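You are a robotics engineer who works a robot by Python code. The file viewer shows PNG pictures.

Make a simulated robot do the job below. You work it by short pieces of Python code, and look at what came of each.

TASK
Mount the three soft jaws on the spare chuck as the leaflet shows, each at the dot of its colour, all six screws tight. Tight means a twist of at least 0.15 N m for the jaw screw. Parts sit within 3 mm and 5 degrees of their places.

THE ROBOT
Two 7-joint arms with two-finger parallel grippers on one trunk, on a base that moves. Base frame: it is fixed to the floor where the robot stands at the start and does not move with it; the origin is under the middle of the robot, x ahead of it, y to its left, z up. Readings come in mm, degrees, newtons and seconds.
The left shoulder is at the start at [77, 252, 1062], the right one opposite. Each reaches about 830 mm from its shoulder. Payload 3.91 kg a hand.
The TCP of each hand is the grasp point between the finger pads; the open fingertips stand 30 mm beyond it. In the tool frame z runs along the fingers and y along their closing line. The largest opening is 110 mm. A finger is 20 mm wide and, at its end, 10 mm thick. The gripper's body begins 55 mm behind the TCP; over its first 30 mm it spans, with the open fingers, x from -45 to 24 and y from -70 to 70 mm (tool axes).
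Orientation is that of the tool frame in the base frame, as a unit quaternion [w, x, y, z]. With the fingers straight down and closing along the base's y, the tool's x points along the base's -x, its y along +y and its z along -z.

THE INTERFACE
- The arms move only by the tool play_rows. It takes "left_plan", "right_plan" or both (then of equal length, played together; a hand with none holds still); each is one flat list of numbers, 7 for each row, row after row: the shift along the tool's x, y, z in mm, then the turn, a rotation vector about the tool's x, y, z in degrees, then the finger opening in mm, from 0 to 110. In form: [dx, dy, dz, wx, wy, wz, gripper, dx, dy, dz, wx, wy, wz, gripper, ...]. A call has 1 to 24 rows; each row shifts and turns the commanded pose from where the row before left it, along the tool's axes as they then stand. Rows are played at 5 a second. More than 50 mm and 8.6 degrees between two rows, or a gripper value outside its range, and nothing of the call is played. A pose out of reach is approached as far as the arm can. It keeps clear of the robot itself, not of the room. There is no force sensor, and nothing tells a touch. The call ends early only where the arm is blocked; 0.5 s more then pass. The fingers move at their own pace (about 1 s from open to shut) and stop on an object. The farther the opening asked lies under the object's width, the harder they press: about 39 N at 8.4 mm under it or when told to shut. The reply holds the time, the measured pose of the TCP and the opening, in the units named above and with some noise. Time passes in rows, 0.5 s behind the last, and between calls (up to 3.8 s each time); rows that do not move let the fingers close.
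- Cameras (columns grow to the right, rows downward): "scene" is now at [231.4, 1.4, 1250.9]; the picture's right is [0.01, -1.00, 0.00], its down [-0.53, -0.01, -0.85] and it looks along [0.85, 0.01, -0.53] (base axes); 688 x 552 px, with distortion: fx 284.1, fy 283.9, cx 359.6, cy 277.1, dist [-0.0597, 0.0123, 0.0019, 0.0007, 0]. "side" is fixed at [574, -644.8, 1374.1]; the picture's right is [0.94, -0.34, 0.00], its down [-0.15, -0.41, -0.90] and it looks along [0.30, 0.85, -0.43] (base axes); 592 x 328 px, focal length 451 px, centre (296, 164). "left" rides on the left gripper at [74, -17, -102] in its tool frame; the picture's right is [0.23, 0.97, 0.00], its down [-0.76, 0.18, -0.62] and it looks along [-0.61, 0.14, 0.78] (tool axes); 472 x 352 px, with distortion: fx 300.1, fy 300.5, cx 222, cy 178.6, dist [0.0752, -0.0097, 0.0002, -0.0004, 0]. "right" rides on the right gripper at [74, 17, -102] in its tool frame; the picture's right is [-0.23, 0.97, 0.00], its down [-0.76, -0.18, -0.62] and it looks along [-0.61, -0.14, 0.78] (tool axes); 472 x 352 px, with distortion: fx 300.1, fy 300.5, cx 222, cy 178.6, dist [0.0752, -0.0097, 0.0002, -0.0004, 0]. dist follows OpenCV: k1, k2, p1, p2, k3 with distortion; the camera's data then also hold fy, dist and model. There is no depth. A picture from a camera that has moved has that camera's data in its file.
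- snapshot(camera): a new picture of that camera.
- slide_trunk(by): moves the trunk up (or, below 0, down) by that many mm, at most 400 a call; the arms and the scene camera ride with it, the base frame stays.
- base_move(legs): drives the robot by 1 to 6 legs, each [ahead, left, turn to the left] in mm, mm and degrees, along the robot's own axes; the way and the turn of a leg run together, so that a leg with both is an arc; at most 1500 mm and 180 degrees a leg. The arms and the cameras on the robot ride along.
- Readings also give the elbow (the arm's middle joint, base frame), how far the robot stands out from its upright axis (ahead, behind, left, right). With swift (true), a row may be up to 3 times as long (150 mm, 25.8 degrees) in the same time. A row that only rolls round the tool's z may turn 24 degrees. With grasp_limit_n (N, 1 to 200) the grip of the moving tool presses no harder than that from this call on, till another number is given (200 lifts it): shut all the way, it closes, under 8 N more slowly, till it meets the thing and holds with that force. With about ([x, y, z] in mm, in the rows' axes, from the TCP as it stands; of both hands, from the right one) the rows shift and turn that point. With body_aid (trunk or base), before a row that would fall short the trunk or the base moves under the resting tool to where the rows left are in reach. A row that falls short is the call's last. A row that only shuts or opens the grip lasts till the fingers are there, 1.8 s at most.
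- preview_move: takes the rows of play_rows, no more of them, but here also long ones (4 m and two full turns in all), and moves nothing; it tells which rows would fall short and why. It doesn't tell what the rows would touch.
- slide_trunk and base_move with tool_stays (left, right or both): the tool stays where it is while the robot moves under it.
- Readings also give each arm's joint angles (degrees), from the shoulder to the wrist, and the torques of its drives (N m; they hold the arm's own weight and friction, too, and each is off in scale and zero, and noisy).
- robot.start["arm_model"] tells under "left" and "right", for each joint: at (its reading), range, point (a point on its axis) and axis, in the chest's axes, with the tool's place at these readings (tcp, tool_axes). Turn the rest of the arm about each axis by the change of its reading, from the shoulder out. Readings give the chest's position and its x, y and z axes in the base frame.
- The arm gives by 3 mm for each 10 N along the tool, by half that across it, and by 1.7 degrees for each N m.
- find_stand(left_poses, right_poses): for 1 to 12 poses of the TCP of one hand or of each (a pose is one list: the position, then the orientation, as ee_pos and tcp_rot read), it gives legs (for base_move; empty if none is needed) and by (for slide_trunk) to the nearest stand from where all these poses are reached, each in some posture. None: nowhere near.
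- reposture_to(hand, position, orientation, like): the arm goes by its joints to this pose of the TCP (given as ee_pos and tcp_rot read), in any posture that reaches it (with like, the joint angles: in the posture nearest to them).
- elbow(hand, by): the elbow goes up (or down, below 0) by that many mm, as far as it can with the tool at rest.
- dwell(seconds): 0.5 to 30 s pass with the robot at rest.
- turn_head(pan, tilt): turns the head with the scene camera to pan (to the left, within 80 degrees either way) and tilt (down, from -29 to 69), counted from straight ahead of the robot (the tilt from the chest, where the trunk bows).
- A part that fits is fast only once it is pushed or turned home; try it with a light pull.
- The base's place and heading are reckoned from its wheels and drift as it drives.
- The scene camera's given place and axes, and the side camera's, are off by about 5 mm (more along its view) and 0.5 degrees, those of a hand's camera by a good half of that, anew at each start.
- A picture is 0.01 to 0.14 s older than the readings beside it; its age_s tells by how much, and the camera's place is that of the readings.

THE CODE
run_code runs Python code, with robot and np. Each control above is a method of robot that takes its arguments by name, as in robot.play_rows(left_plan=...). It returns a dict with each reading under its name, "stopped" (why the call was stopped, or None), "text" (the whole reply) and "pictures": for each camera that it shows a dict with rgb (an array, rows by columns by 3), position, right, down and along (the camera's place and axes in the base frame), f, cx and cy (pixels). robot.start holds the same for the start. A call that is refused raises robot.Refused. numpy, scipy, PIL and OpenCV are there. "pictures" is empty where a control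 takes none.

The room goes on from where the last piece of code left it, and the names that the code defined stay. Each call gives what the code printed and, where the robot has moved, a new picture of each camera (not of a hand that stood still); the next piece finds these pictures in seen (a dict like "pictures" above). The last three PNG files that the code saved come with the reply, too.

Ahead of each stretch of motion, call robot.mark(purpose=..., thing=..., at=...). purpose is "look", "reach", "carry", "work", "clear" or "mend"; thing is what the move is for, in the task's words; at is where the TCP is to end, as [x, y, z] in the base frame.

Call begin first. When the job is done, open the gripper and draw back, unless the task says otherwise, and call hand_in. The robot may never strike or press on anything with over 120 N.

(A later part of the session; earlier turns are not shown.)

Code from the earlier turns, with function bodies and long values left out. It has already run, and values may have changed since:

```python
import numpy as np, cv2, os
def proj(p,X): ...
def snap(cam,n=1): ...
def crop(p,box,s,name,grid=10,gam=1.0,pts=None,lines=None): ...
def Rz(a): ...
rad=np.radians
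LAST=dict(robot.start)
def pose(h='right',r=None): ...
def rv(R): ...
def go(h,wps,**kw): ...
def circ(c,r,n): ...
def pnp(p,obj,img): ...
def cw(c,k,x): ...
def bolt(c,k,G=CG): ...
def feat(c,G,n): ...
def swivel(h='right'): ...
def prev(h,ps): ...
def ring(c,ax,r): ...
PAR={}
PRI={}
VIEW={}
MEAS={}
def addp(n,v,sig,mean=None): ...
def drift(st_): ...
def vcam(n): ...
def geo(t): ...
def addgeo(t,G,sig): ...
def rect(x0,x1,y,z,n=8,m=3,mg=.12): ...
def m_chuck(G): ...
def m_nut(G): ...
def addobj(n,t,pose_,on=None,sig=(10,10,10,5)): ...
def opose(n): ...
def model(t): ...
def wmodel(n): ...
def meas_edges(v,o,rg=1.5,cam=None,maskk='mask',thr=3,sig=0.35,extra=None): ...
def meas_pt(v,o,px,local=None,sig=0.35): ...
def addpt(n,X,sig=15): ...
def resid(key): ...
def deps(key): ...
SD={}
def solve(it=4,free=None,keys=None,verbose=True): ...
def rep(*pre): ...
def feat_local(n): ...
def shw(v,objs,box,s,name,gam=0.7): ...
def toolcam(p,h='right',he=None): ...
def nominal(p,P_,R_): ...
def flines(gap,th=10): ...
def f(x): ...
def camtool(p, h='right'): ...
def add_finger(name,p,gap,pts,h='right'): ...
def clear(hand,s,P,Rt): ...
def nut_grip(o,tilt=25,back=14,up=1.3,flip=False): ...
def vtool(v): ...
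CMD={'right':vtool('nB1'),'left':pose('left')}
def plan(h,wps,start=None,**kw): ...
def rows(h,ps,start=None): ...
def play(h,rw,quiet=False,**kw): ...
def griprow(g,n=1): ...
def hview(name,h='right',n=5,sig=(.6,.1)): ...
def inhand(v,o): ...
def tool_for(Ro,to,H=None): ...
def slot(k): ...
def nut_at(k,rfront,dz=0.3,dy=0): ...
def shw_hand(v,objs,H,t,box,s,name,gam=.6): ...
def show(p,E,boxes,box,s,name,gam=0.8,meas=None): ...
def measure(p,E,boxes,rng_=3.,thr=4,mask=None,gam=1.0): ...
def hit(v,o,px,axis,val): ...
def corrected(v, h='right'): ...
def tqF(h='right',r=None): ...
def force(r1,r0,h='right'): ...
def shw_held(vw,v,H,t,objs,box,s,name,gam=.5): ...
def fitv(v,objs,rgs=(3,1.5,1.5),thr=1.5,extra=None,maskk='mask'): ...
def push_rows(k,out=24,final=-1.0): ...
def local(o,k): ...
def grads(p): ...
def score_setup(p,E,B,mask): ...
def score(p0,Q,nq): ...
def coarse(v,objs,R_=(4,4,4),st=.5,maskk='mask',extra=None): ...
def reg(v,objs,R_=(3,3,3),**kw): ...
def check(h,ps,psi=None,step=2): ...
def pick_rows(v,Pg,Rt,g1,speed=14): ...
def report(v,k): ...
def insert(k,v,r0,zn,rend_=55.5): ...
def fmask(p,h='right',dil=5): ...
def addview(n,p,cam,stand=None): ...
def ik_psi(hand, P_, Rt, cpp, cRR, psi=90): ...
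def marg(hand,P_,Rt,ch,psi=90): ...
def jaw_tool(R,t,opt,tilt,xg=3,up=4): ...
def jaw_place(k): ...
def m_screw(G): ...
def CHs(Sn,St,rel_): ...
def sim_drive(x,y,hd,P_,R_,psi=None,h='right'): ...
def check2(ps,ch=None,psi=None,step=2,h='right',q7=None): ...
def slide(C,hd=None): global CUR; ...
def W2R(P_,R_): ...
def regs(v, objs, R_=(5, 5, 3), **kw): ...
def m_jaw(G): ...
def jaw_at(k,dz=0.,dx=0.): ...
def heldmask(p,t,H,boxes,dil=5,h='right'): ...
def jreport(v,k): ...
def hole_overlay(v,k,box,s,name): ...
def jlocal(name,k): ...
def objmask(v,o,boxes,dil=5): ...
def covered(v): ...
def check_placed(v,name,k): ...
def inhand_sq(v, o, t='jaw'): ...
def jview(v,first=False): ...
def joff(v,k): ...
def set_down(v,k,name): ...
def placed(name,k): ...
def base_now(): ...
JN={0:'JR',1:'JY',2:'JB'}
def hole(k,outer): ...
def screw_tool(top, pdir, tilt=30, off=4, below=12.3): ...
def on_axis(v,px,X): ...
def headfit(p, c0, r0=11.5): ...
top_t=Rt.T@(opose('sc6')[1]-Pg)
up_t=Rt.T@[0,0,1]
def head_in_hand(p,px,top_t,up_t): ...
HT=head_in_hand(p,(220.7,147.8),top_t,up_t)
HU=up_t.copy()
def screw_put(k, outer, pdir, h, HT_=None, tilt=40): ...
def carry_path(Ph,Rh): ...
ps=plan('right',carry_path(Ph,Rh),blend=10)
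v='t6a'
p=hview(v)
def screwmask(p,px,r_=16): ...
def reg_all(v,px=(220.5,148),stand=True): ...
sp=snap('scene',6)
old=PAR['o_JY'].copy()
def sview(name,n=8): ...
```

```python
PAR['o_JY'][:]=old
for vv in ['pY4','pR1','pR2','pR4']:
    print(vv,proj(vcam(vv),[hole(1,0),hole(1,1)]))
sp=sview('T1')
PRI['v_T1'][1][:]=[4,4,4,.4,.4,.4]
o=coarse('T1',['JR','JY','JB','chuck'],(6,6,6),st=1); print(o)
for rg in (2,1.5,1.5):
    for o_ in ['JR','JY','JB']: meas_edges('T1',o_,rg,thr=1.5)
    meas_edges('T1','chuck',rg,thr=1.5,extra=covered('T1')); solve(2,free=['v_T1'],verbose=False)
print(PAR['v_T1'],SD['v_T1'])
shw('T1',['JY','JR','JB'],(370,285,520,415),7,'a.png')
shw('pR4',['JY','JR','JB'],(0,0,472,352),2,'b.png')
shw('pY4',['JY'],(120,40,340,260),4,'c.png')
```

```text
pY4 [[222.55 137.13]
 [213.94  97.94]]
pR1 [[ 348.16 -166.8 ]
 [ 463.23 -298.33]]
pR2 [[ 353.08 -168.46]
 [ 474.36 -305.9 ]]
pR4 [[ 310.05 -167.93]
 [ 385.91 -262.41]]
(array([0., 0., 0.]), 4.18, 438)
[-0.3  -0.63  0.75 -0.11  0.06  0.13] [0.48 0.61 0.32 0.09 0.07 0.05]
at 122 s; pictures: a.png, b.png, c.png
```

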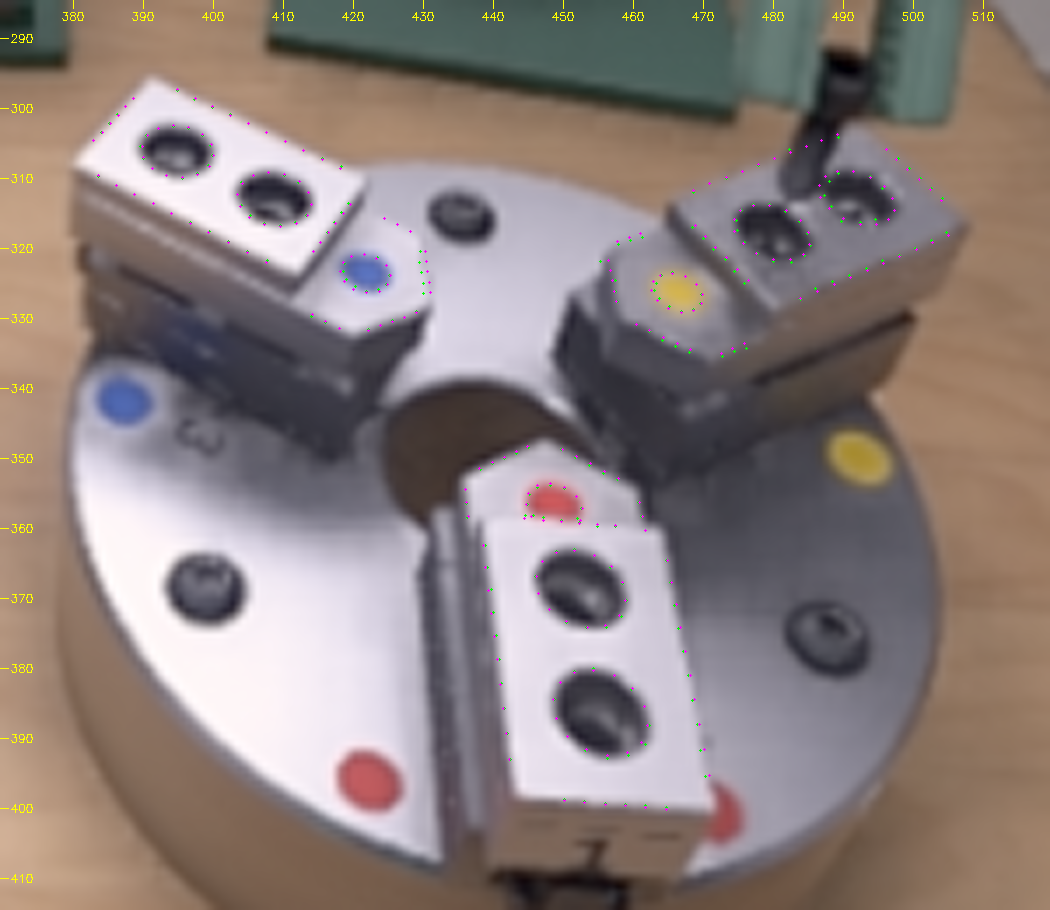

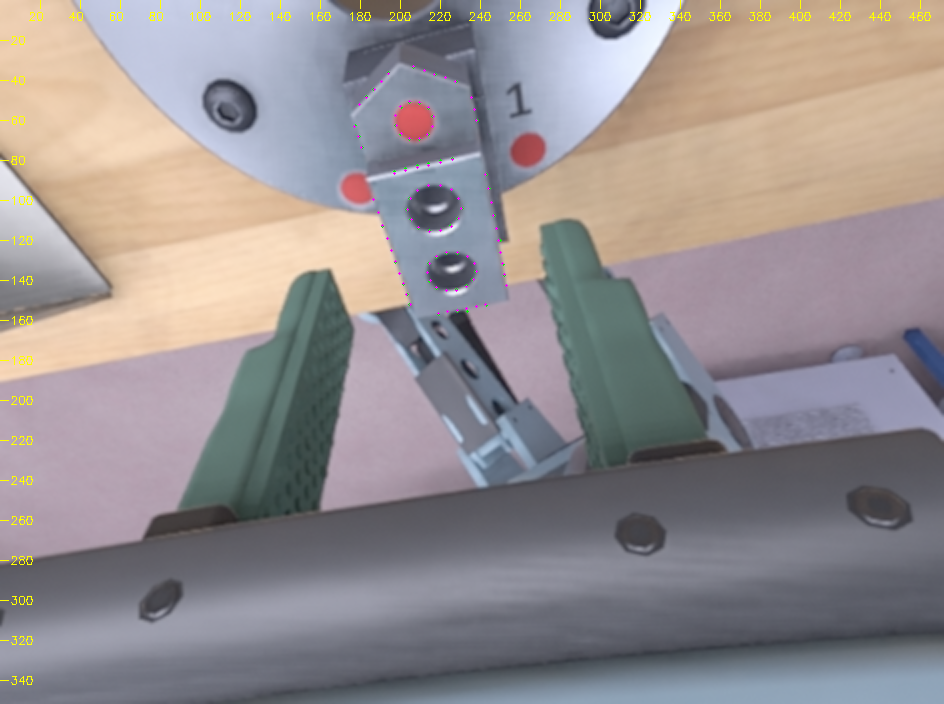

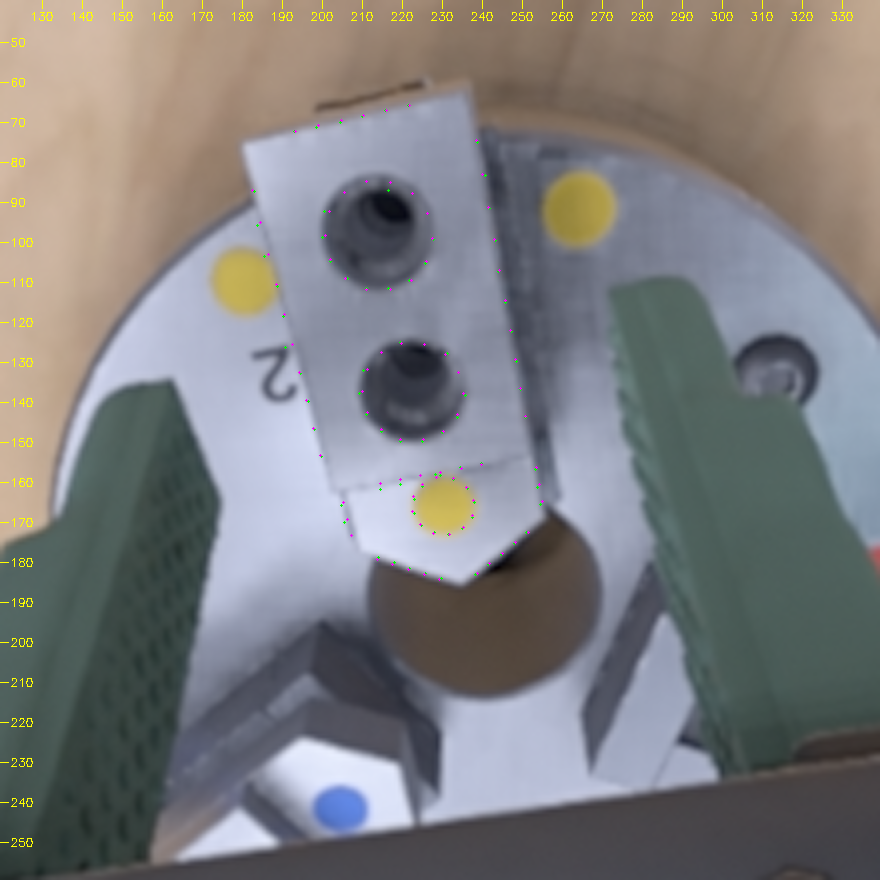

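```python
for rg in (1.5,1.5):
    meas_edges('t6a','JY',rg,thr=1.5); meas_edges('T1','JY',rg,thr=1.5)
    solve(3,free=['o_JY','o_JR','o_JB','v_pY4','v_t6a','v_T1','v_pR4','v_pB4','s6'])
for k,n in enumerate(JN): print(n,PAR['o_'+n],jlocal(n,k),SD['o_'+n])
print(PRI['o_JY'], PAR['o_NY'], PAR['o_NR'],PAR['o_NB'])
print('vis-cmd',vtool('t6a')[0]-VIEW['t6a']['cmd'][0],rv(vtool('t6a')[1]@VIEW['t6a']['cmd'][1].T))
HT=head_in_hand(VIEW['t6a'],(220.4,148.2),top_t,up_t); print(HT)
Pv,Rv_=vtool('t6a'); topw=Pv+Rv_@HT; upw=Rv_@HU; print('top',topw,'axis',upw,'hole',hole(1,0))
def screw_lines(cam,top,up,L=30):
    a=np.cross(up,[1,0,0]); a/=np.linalg.norm(a); b=np.cross(up,a); th=np.linspace(0,2*np.pi,25)
    C=lambda z,r_:proj(cam,top-up*z+r_*(np.cos(th)[:,None]*a+np.sin(th)[:,None]*b))
    return [C(0,6.5),C(8,6.5),C(L,4),proj(cam,[top,top-up*L])]
crop(VIEW['T1'],(468,285,505,328),20,'a.png',gam=.6,lines=screw_lines(vcam('T1'),topw,upw)+[proj(vcam('T1'),circ(hole(1,0),7.17,30)[:,:3])])
crop(VIEW['T1'],(468,285,505,328),20,'b.png',gam=.6)
```

```text
median px 0.209 last step 0.031
median px 0.207 last step 0.012
Traceback (most recent call last):
  File "code96", line 4, in <module>
    for k,n in enumerate(JN): print(n,PAR['o_'+n],jlocal(n,k),SD['o_'+n])
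                                          ~~~~^~
TypeError: can only concatenate str (not "int") to str
at 122 s; pictures: none, as the robot has not moved
```

```python
for k,n in JN.items(): print(n,PAR['o_'+n],jlocal(n,k),SD['o_'+n])
print(PRI['o_JY'], PAR['o_NY'], PAR['o_NR'],PAR['o_NB'])
print('vis-cmd',vtool('t6a')[0]-VIEW['t6a']['cmd'][0],rv(vtool('t6a')[1]@VIEW['t6a']['cmd'][1].T))
HT=head_in_hand(VIEW['t6a'],(220.4,148.2),top_t,up_t); print(HT)
Pv,Rv_=vtool('t6a'); topw=Pv+Rv_@HT; upw=Rv_@HU; print('top',topw,'axis',upw,'hole',hole(1,0))
def screw_lines(cam,top,up,L=30):
    a=np.cross(up,[1,0,0]); a/=np.linalg.norm(a); b=np.cross(up,a); th=np.linspace(0,2*np.pi,25)
    C=lambda z,r_:proj(cam,top-up*z+r_*(np.cos(th)[:,None]*a+np.sin(th)[:,None]*b))
    return [C(0,6.5),C(8,6.5),C(L,4),proj(cam,[top,top-up*L])]
crop(VIEW['T1'],(468,285,505,328),20,'a.png',gam=.6,lines=screw_lines(vcam('T1'),topw,upw)+[proj(vcam('T1'),circ(hole(1,0),7.17,30)[:,:3])])
crop(VIEW['T1'],(468,285,505,328),20,'b.png',gam=.6)
```

```text
JR [ 539.23 -106.88  926.04  -22.84] (array([ 0.08,  0.26, -1.02]), np.float64(-0.006674537845242412)) [0.06 0.06 0.08 0.1 ]
JY [ 607.66 -198.76  926.06   96.98] (array([-1.05,  0.24, -1.  ]), np.float64(-0.1934130252082582)) [0.07 0.08 0.08 0.13]
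JB [ 651.79  -92.78  926.06 -143.39] (array([ 0.01, -0.15, -1.  ]), np.float64(-0.5544335418810249)) [0.05 0.05 0.06 0.1 ]
(array([ 607.8 , -197.68,  926.08,   97.13]), array([2. , 2. , 0.1, 2. ])) [ 607.62 -198.09    0.    277.06] [ 538.99 -107.1     0.    157.03] [652.09 -92.9    0.   397.04]
vis-cmd [-2.82 -0.26  0.11] [ 0.05 -0.01 -0.05]
[ 0.19  0.11 22.49]
top [ 607.15 -189.35  991.08] axis [-0. -0.  1.] hole [ 606.36 -188.19  948.96]
at 122 s; pictures: a.png, b.png
```

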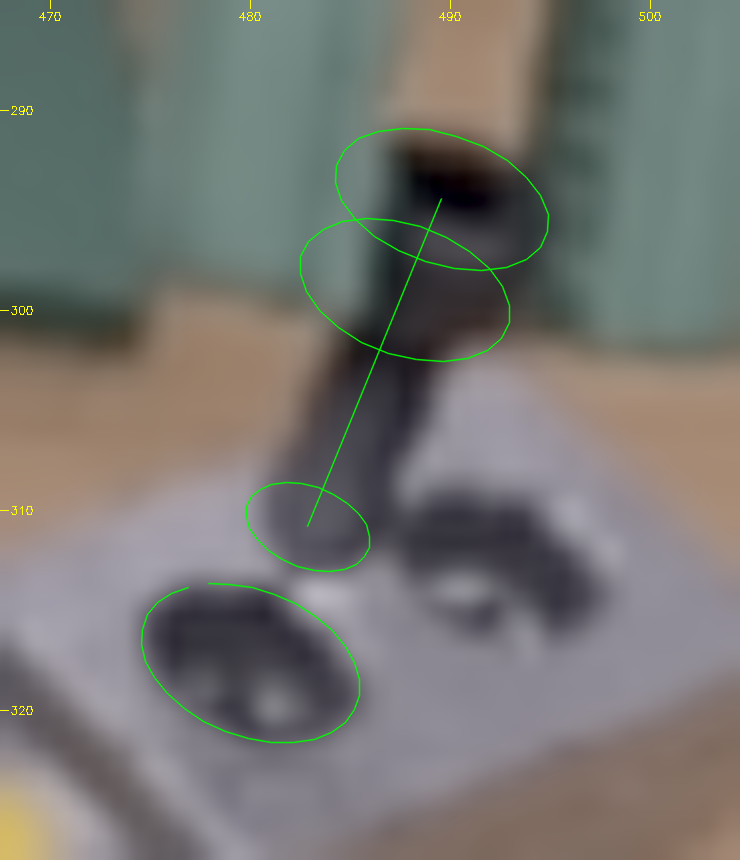

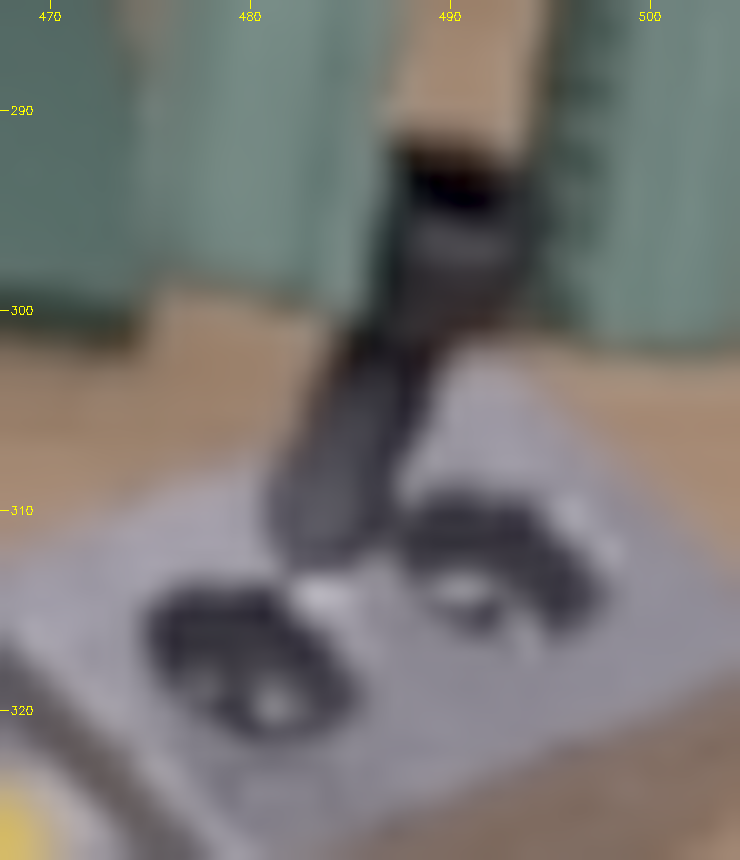

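```python
from scipy.ndimage import map_coordinates, gaussian_filter
def shank_off(v,top,up,zs,show=True):
    cam=vcam(v); im=VIEW[v]['f32']; out=[]
    los=top-cam['position']; lat=np.cross(los,up); lat/=np.linalg.norm(lat)   # to the right in the picture
    for z in zs:
        s=np.arange(-9,9.01,.1); q=proj(cam,top-up*z+s[:,None]*lat); g=np.stack([map_coordinates(im[...,c],[q[:,1],q[:,0]],order=3) for c in range(3)],1).mean(1)
        d=np.gradient(g); i0=np.argmin(np.where(s<0,d,0)); i1=np.argmax(np.where(s>0,d,0)); out.append((z,s[i0],s[i1],(s[i0]+s[i1])/2))
    if show: print('lat',lat); print(np.array(out))
    return lat,np.array(out)
shank_off('T1',topw,upw,np.arange(16,31,2))
shank_off('T1',hole(1,0),upw,[-1,0,1]);shank_off('T1',hole(1,1),upw,[-1,0,1])
crop(VIEW['t6a'],(200,128,244,172),18,'a.png',gam=.6,lines=screw_lines(vcam('t6a'),topw,upw))
crop(VIEW['s6b'],(200,128,244,172),18,'b.png',gam=.5)
```

```text
lat [-0.76 -0.65 -0.  ]
[[16.   -3.    4.4   0.7 ]
 [18.   -3.2   4.4   0.6 ]
 [20.   -3.2   4.3   0.55]
 [22.   -2.9   4.1   0.6 ]
 [24.   -3.1   4.1   0.5 ]
 [26.   -3.3   4.4   0.55]
 [28.   -3.5   9.    2.75]
 [30.   -3.2   9.    2.9 ]]
lat [-0.76 -0.65 -0.  ]
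[[-1.   -7.3   7.2  -0.05]
 [ 0.   -7.3   7.2  -0.05]
 [ 1.   -7.2   7.1  -0.05]]
lat [-0.79 -0.62 -0.  ]
[[-1.  -5.6  7.2  0.8]
 [ 0.  -9.   7.2 -0.9]
 [ 1.  -9.   7.2 -0.9]]
at 122 s; pictures: a.png, b.png
```

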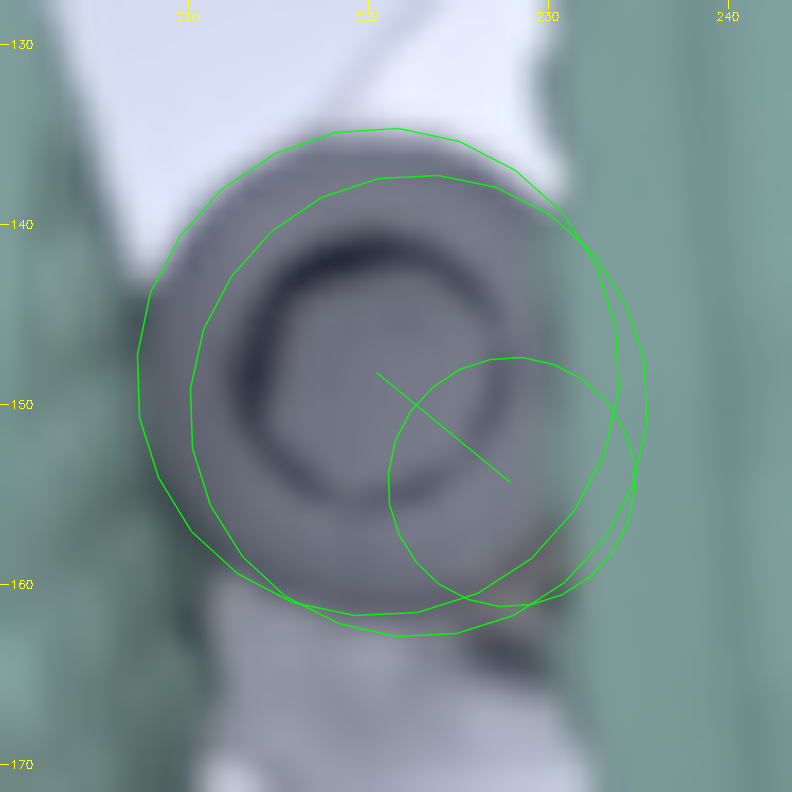

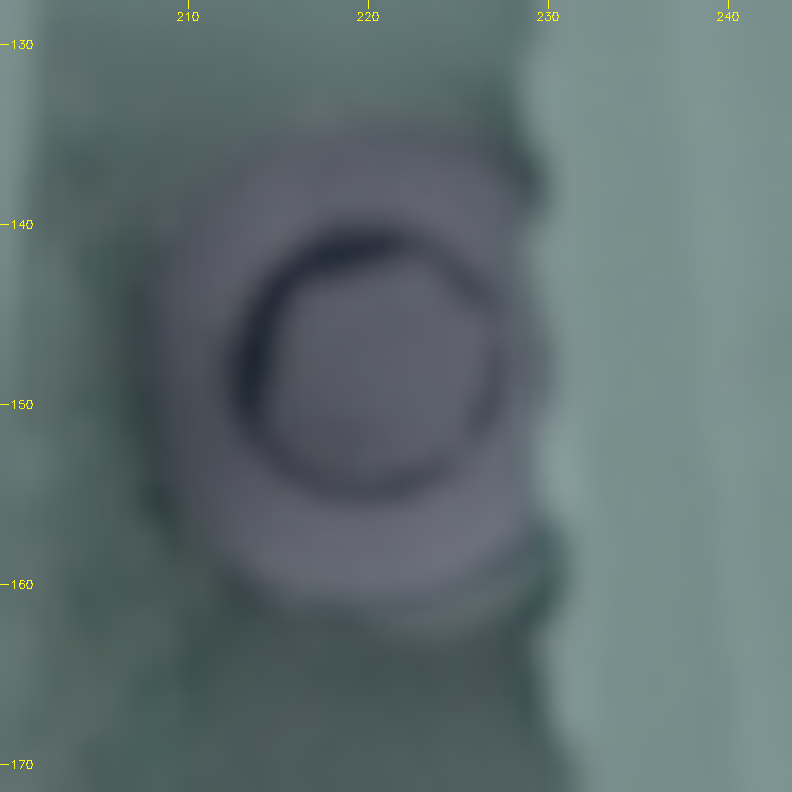

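```python
v='t6a'
HT=head_in_hand(VIEW[v],(220.1,148.2),top_t,up_t); lat=np.array([-.76,-.65,0]); HT=HT+Rv_.T@(lat*.35); print(HT)
cf=corrected(v)
def put_pose(k,outer,h,cf,Rk): 
    P_=hole(k,outer)+[0,0,h]-Rk@HT; return cf(P_,Rk)
Rk=Rv_   # keep the hand's orientation as it is
P1,R1=put_pose(1,0,34,cf,Rk); P2,_=put_pose(1,0,18.5,cf,Rk); print(CMD['right'][0],P1,P2)
r0=LAST
r=go('right',[(P1,R1,None,9),(P2,R1,None,5)],blend=2)
print('F',force(r,r0))
p=hview('t6b'); reg_all('t6b',stand=False)
Pv,Rv_=vtool('t6b'); print('head',Pv+Rv_@HT-hole(1,0))
crop(p,(190,118,250,178),14,'a.png',gam=.6)
sp=snap('scene',8); crop(sp,(462,290,505,335),18,'b.png',gam=.6)
```

```text
[ 0.3  -0.36 22.58]
[ 622.57 -196.48 1008.08] [ 622.14 -194.98  999.96] [ 622.14 -194.98  984.46]
t=123.5 right P=[ 622.2 -195.1  983.4] z=[-0.56  0.32 -0.77] x=[-0.66  0.38  0.64] gap=12.1 q=[124.3, 74.4, -81.4, 109.8, -45.1, 104.7, -92.2] tq=[11.04, -0.1, 8.08, -0.6, 0.57, -0.13, -0.08] elbow=[508.1, -462.3, 1074.0] chest=[247.4, 55.7, 1076.2] stopped=None
   cmd [ 622.14 -194.98  984.46] read-cmd [ 0.06 -0.12 -1.06] [ 0.04 -0.07 -0.15]
F [-2.43 -2.84  0.85]
t6b cam-cmd [ 0.1  -0.57 -0.61] [ 0.04  0.03 -0.1 ] read-cmd [ 0.06 -0.12 -1.06]
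t6b coarse (array([ 0.5,  0.5, -0.5]), 4.75, 118) drift [-2.94  0.53 -0.06] vis-cmd [-2.25  0.25 -0.57] [ 0.06 -0.04 -0.11] sd [0.23 0.23 0.13 0.07 0.06 0.04]
JR 27 0.28; JY 13 0.67; JB 62 0.44; chuck 90 0.15; 
head [ 0.59  0.53 17.82]
at 123 s; pictures: scene, right, side, a.png, b.png
```

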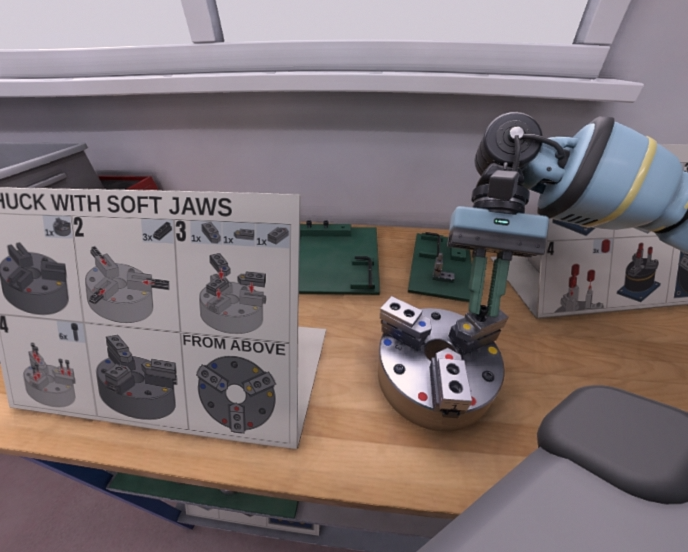

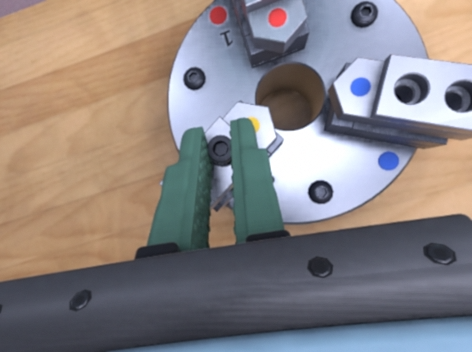

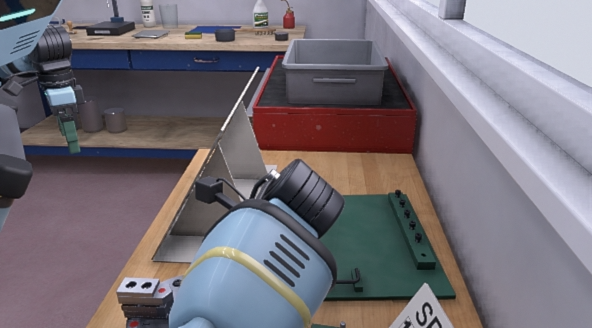

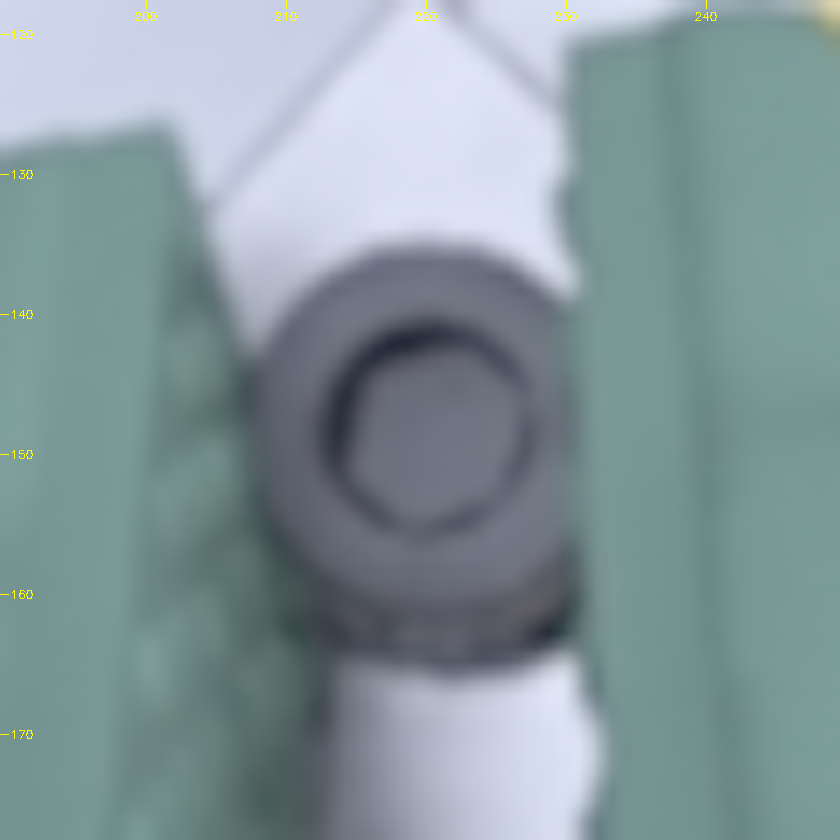

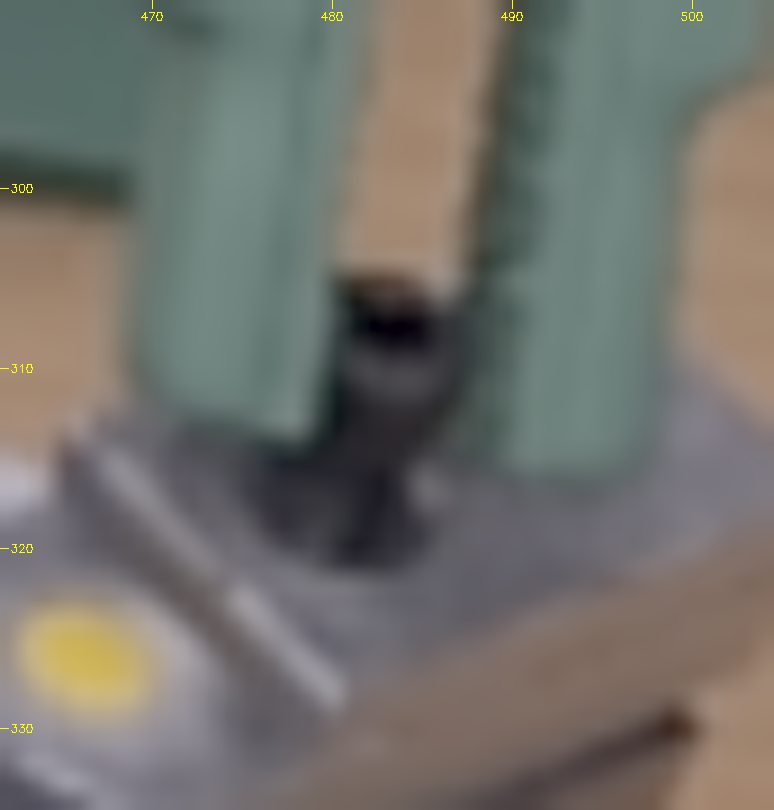

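```python
P0,R0c=CMD['right']; r0=LAST
r=go('right',[(P0+[-.4,-.4,-3],R0c,None,4)],quiet=True); print('F',force(r,r0),pose()[0])
robot.mark(purpose='clear',thing='jaw screw in the yellow jaw (inner hole)',at=[float(x) for x in CMD['right'][0]])
r=play('right',griprow(24))
p=hview('t6c'); reg_all('t6c',px=(224,151),stand=False)
crop(p,(180,110,270,200),10,'a.png',gam=.6)
sp=snap('scene',8); crop(sp,(462,290,505,335),18,'b.png',gam=.6)
```

```text
F [ 0.06  0.36 -0.11] [ 621.5 -195.8  981.9]
t=124.5 right P=[ 621.5 -195.8  981.8] z=[-0.56  0.32 -0.77] x=[-0.66  0.38  0.64] gap=24.2 q=[123.9, 74.6, -81.5, 109.9, -45.3, 104.5, -92.5] tq=[11.19, -0.5, 8.26, -0.79, 0.58, -0.02, -0.05] elbow=[506.1, -463.7, 1075.0] chest=[247.4, 55.7, 1076.3] stopped=None
   cmd [ 621.74 -195.38  981.46] read-cmd [-0.24 -0.42  0.34] [ 0.04 -0.07 -0.15]
t6c cam-cmd [-0.08 -0.49  0.16] [ 0.16  0.02 -0.15] read-cmd [-0.24 -0.42  0.34]
t6c coarse (array([0.5, 1. , 0.5]), 4.92, 123) drift [-2.94  0.53 -0.06] vis-cmd [-2.12 -0.42 -0.57] [ 0.14  0.01 -0.16] sd [0.21 0.21 0.12 0.06 0.06 0.03]
JR 26 0.21; JY 25 0.58; JB 59 0.43; chuck 89 0.15;
at 125 s; pictures: scene, right, side, a.png, b.png
```

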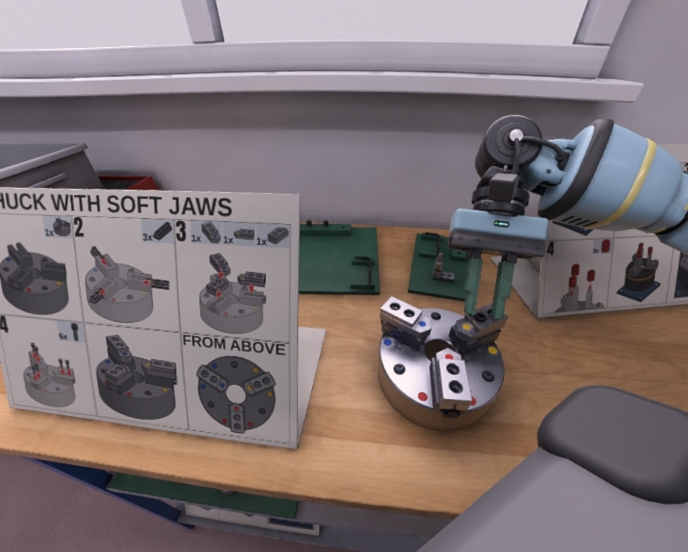

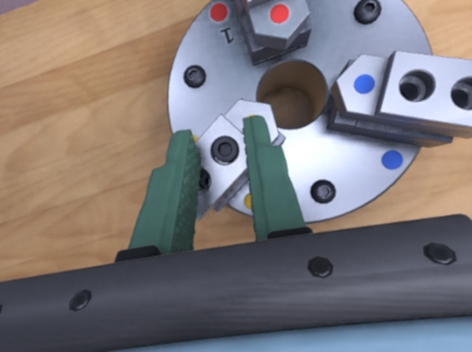

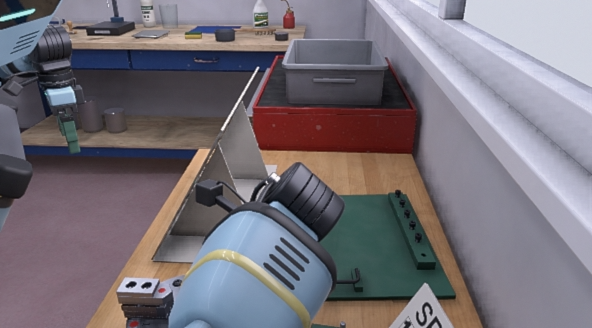

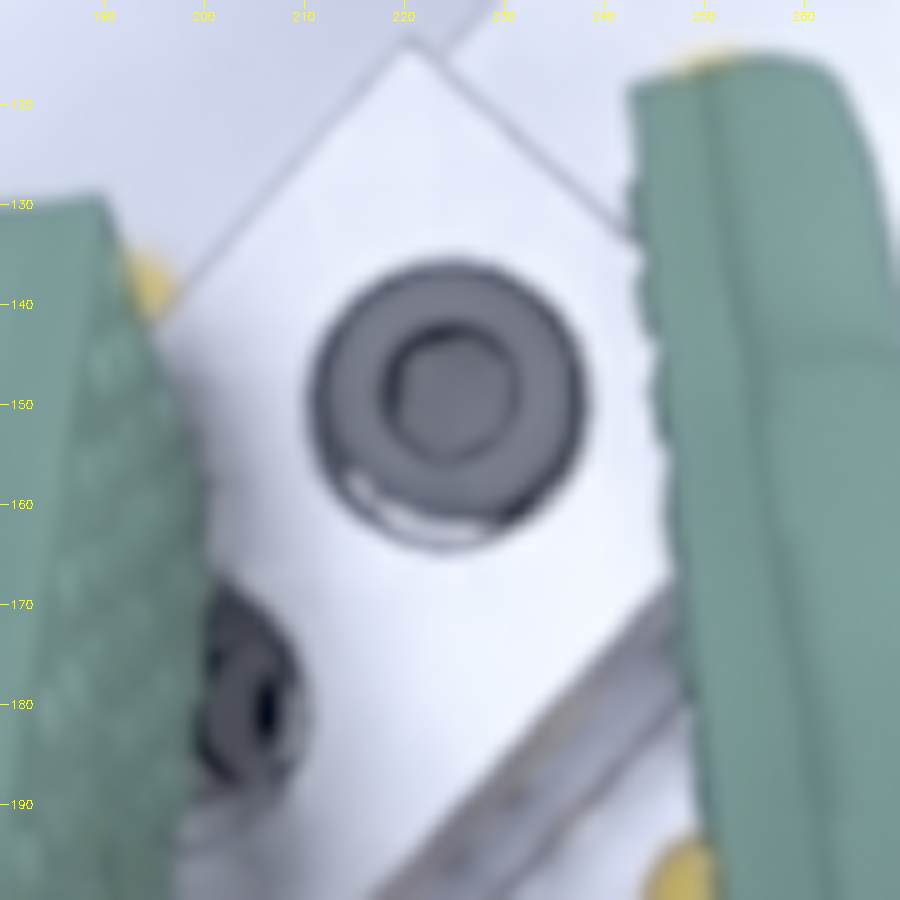

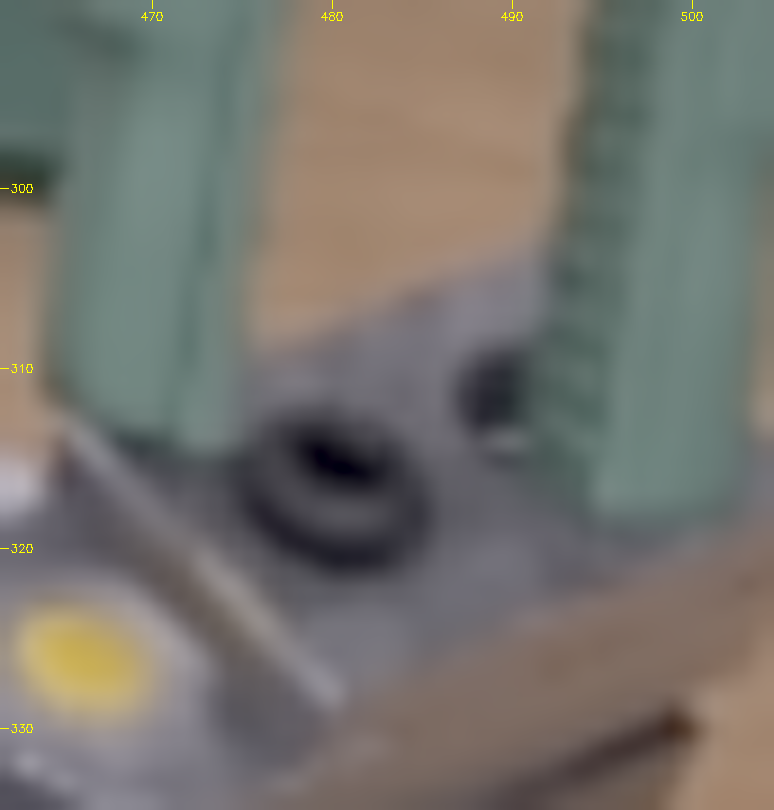

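```python
def sock_fit(p,c0,r0,rg=4):
    # centre of the socket's round rim: dark ring inside, lighter head top outside
    g=gaussian_filter(np.log(p['f32'].mean(2)+4),.5); th=rad(np.arange(0,360,12)); D=np.c_[np.cos(th),np.sin(th)]
    best=None; c0=np.array(c0,float)
    for st,R_ in((.5,rg),(.1,.5)):
        xs=np.arange(-R_,R_+1e-6,st); G=np.stack(np.meshgrid(xs,xs,r0+np.arange(-.6,.61,.3),indexing='ij'),-1).reshape(-1,3)
        f=lambda dr:map_coordinates(g,[(c0[1]+G[:,1,None]+(G[:,2,None]+dr)*D[:,1]).ravel(),(c0[0]+G[:,0,None]+(G[:,2,None]+dr)*D[:,0]).ravel()],order=1).reshape(len(G),-1)
        d=f(.7)-f(-.7); sc=np.sqrt(np.abs(d))*np.sign(d); sc=sc.mean(1); b=G[sc.argmax()]; c0=c0+b[:2]
    return c0,b[2],sc.max()
def sock(v,X,rg=4):
    cam=vcam(v); px=proj(cam,X)[0]; r0=3.6*300/((np.array(X)-cam['position'])@cam['along']); return sock_fit(VIEW[v],px,r0,rg)
for o in ['sc4','sc5','sc6']: print(o,sock('s6a',opose(o)[1]))
print(sock_fit(VIEW['t6a'],(220,148),7.5),sock_fit(VIEW['t6b'],(220,148),7.5),sock('t6c',hole(1,0)+[0,0,3]))
def back_path(Pe,Re,g=27):
    P0,R0c=CMD['right']
    return [(P0+[0,0,14],R0c,g,25),(P0+[60,10,45],Rz(rad(-16))@R0c,g),(Pe+[-70,-5,48],Rz(rad(14))@Re,g),(Pe+[0,0,8],Re,g),(Pe,Re,g,20)]
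cfr=corrected('s6a')
Pg,Rt=screw_tool(opose('sc5')[1],8,40); Pe,Re=cfr(Pg+[0,0,18],Rt)
ps=plan('right',back_path(Pe,Re),blend=10); print(len(ps)); check2(ps,step=2)
```

```text
sc4 (array([ 85.24, 118.36]), np.float64(5.4998358089187), np.float32(0.7911513))
sc5 (array([153.91, 133.33]), np.float64(5.701925872245341), np.float32(0.66883045))
sc6 (array([225.6 , 149.16]), np.float64(6.81710779685395), np.float32(0.5555018))
(array([220.2, 148.4]), np.float64(8.1), np.float32(0.54989135)) (array([220.2, 148.4]), np.float64(8.1), np.float32(0.55136573)) (array([224.59, 148.83]), np.float64(7.231038007920957), np.float32(0.55505115))
21
[ 623. -195.  992.] [130  75 -87 110 -44 105 -93] [62. 82.] 
[ 668. -188. 1019.] [137  71 -91 101 -42 102 -86] [50. 70.] 
[ 710. -173. 1021.] [136  70 -91  96 -44  94 -76] [39. 62.] 
[ 747. -156. 1013.] [134  69 -90  95 -48  84 -65] [35. 62.] 
[ 785. -139. 1006.] [132  67 -88  95 -55  75 -51] [37. 71.] 
[ 822. -123.  999.] [129  65 -86  94 -64  66 -35] [43. 86.] 
[ 859. -106.  991.] [127  61 -85  94 -77  61 -15] [55. 93.] 
[896. -89. 984.] [126  55 -84  91 -92  59   6] [71. 75.] 
[933. -72. 977.] [ 124   48  -84   86 -105   61   26] [74. 59.] 
[992. -63. 949.] [ 122   37  -84   70 -115   62   37] [76. 47.] 
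[1018.  -61.  926.] [ 120   31  -84   60 -118   60   39] [90. 44.]
at 125 s; pictures: none, as the robot has not moved
```

```python
robot.mark(purpose='reach',thing='jaw screw for the yellow jaw (outer hole)',at=[float(x) for x in cfr(Pg,Rt)[0]])
r=play('right',rows('right',ps))
def rack_reg(v,ids):
    for i in ids:
        c,r_,s=sock(v,opose('sc%d'%i)[1],rg=7); print(i,c,round(r_,1),round(float(s),2),end=' | '); meas_pt(v,'sc%d'%i,c,'(0, 0, 0)',0.4)
    solve(3,free=['v_'+v],verbose=False); print('\nvis-cmd',vtool(v)[0]-VIEW[v]['cmd'][0],rv(vtool(v)[1]@VIEW[v]['cmd'][1].T))
    crop(VIEW[v],(0,70,280,200),3.6,'a.png',gam=.7,pts=[proj(vcam(v),opose('sc%d'%i)[1])[0] for i in ids])
v='s5a'; p=hview(v,sig=(1.,.15)); rack_reg(v,[5,4,3])
print(corrected(v)(Pg,Rt)[0]-CMD['right'][0])
```

```text
t=129.1 right P=[1018.4  -61.4  926.1] z=[ 0.63  0.1  -0.77] x=[0.76 0.11 0.64] gap=27.3 q=[129.0, 30.4, -102.5, 59.1, -105.4, 52.7, 42.1] tq=[22.67, -0.57, 7.61, -1.35, -0.43, -0.51, 0.0] elbow=[647.3, -257.5, 1094.2] chest=[247.9, 53.9, 1073.2] stopped=None
   cmd [1017.89  -60.89  925.83] read-cmd [ 0.51 -0.51  0.27] [ 0.29 -0.05  0.19]
s5a cam-cmd [ 1.13 -0.23  1.47] [ 0.19 -0.1   0.15] read-cmd [ 0.51 -0.51  0.27]
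5 [227.01 152.8 ] 6.9 0.55 | 4 [155.36 132.63] 6.1 0.69 | 3 [ 86.68 113.23] 5.6 0.8 | 
vis-cmd [-2.27 -0.16  0.13] [ 0.19 -0.11  0.03]
[ -1.45  -0.73 -18.38]
at 129 s; pictures: scene, right, side, a.png
```

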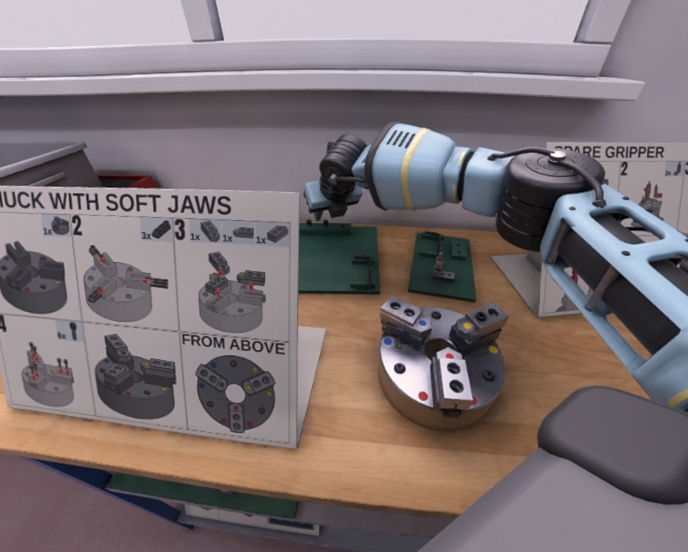

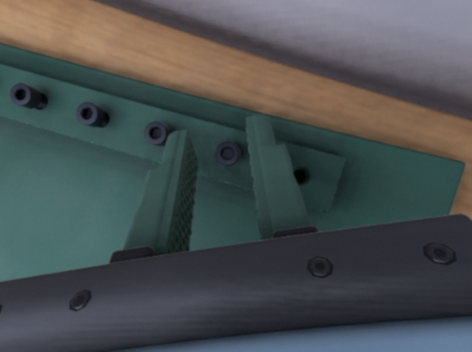

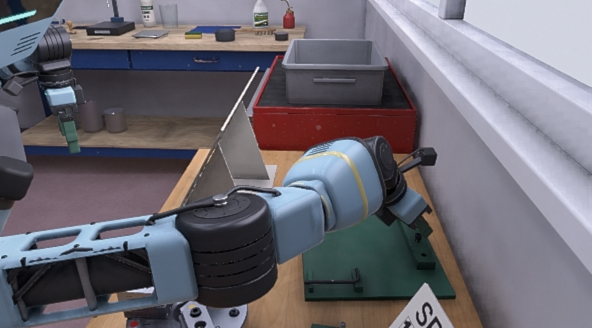

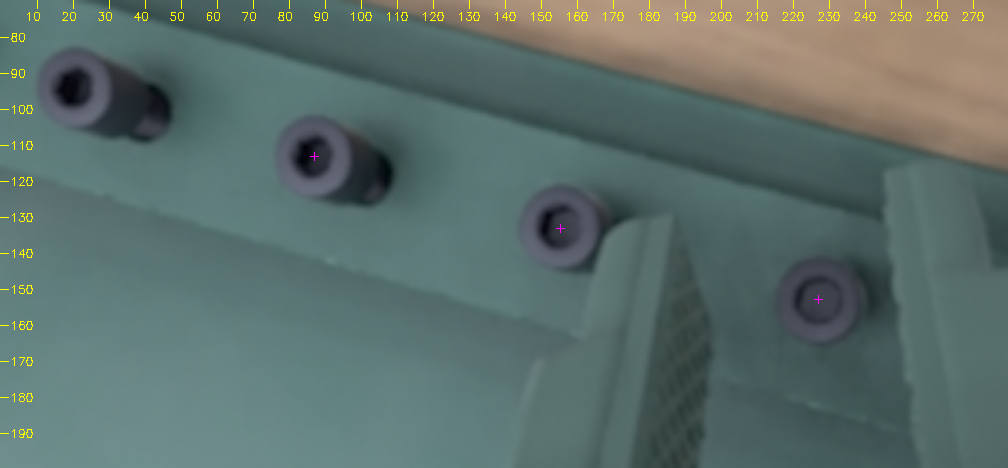

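```python
def pick_screw(i,v,Pg,Rt):
    global HT,HU,top_t
    r=play('right',pick_rows(v,Pg,Rt,24),quiet=True); g=r['right_finger_gap']; print('gap',g,'read-cmd',pose()[0]-CMD['right'][0])
    p=hview('s%db'%i); top_t=Rt.T@(opose('sc%d'%i)[1]-Pg); HU=Rt.T@[0,0,1]
    c,r_,s=sock_fit(p,proj(toolcam(p),top_t)[0],7.8,5); HT=head_in_hand(p,c,top_t,HU); print('in hand',c,s,HT)
    return 11<g<13.5 and s>.35 and np.linalg.norm(HT-top_t)<2.5
def over_hole(name,k,outer):
    global HT,Rk,cf
    p=hview(name); c,r_,s=sock_fit(p,proj(toolcam(p),HT)[0],7.8,3); HT=head_in_hand(p,c,top_t,HU); print('in hand',c,s,HT)
    reg_all(name,px=c,stand=False); Pv,Rk=vtool(name); cf=corrected(name); topw=Pv+Rk@HT; upw=Rk@HU
    print('head-hole',topw-hole(k,outer),'axis',np.round(upw,3))
    sn='T'+name; sview(sn); PRI['v_'+sn][1][:]=[4,4,4,.4,.4,.4]; coarse(sn,['JR','JY','JB'],(4,4,4),st=1)
    for rg in (2,1.5,1.5):
        for o_ in ['JR','JY','JB']: meas_edges(sn,o_,rg,thr=1.5)
        meas_edges(sn,'chuck',rg,thr=1.5,extra=covered(sn)); solve(2,free=['v_'+sn],verbose=False)
    lat,o=shank_off(sn,topw,upw,np.arange(16,29,2)); print('hole',shank_off(sn,hole(k,outer),upw,[0],False)[1])
    q=proj(vcam(sn),hole(k,outer)+[0,0,18])[0].astype(int)
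    crop(VIEW[sn],(q[0]-24,q[1]-24,q[0]+24,q[1]+24),16,'b.png',gam=.6,lines=screw_lines(vcam(sn),topw,upw)+[proj(vcam(sn),circ(hole(k,outer),7.17,30)[:,:3])])
    shw(name,['JY','JR','JB'],(130,40,340,250),4.5,'a.png'); return lat
if pick_screw(5,v,Pg,Rt):
    cfc=corrected('t6a'); Ph,Rh=cfc(*screw_put(1,1,150,40))
    ps=plan('right',carry_path(Ph,Rh),blend=10); check2(ps,step=4)
    robot.mark(purpose='carry',thing='jaw screw into the yellow jaw (outer hole)',at=[float(x) for x in Ph-[0,0,25]])
    r=play('right',rows('right',ps)); lat=over_hole('t5a',1,1)
```

```text
gap 12.1 read-cmd [0.05 0.42 0.85]
s5b cam-cmd [-0.08  0.67 -0.59] [ 0.16 -0.32 -0.08] read-cmd [0.05 0.42 0.85]
in hand [219.21 144.75] 0.5524273 [ 1.52 -0.17 23.61]
[1016.  -62.  937.] [ 131   31 -105   61 -105   53   43] [100.  47.] 
[925. -84. 978.] [ 143   49 -111   87  -88   48   18] [92. 59.] 
[ 848. -125.  998.] [ 155   60 -121   93  -54   52  -33] [53. 81.] 
[ 771. -167. 1018.] [ 166   64 -131   93  -36   72  -69] [35. 50.] 
[ 693. -208. 1037.] [ 175   66 -138   95  -31   94  -94] [46. 47.] LIMIT
[ 626. -218. 1006.] [ 179   69 -143  107  -35   99 -106] [66. 65.] LIMIT
t=135.6 right P=[ 624.9 -218.  1006.2] z=[-0.55  0.32 -0.77] x=[-0.66  0.38  0.64] gap=12.1 q=[127.7, 76.0, -81.8, 107.1, -43.5, 109.2, -93.3] tq=[10.64, -1.67, 8.29, -1.22, 0.57, 0.06, -0.09] elbow=[500.3, -471.3, 1081.4] chest=[247.8, 55.5, 1077.5] stopped=None
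   cmd [ 626.09 -217.79 1005.96] read-cmd [-1.19 -0.21  0.24] [ 0.13 -0.2  -0.19]
t5a cam-cmd [ 0.22 -0.55 -0.07] [ 0.16 -0.11 -0.12] read-cmd [-1.19 -0.21  0.24]
in hand [219.31 145.15] 0.55416524 [ 1.37 -0.16 23.48]
t5a coarse (array([0.5, 1. , 0. ]), 4.8, 135) drift [-2.94  0.53 -0.06] vis-cmd [-2.82 -0.24 -0.31] [ 0.13 -0.19 -0.26] sd [0.26 0.26 0.17 0.07 0.07 0.04]
JR 19 0.15; JY 45 0.5; JB 63 0.42; chuck 82 0.18; 
head-hole [ 0.26  0.01 39.55] axis [-0. -0.  1.]
lat [-0.79 -0.62 -0.  ]
[[16.   -3.9   3.4  -0.25]
 [18.   -3.9   3.3  -0.3 ]
 [20.   -4.    3.4  -0.3 ]
 [22.   -4.2   3.4  -0.4 ]
 [24.   -4.4   3.4  -0.5 ]
 [26.   -4.3   3.6  -0.35]
 [28.   -3.9   3.7  -0.1 ]]
hole [[ 0.  -7.2  7.  -0.1]]
at 136 s; pictures: scene, right, side, b.png, a.png
```

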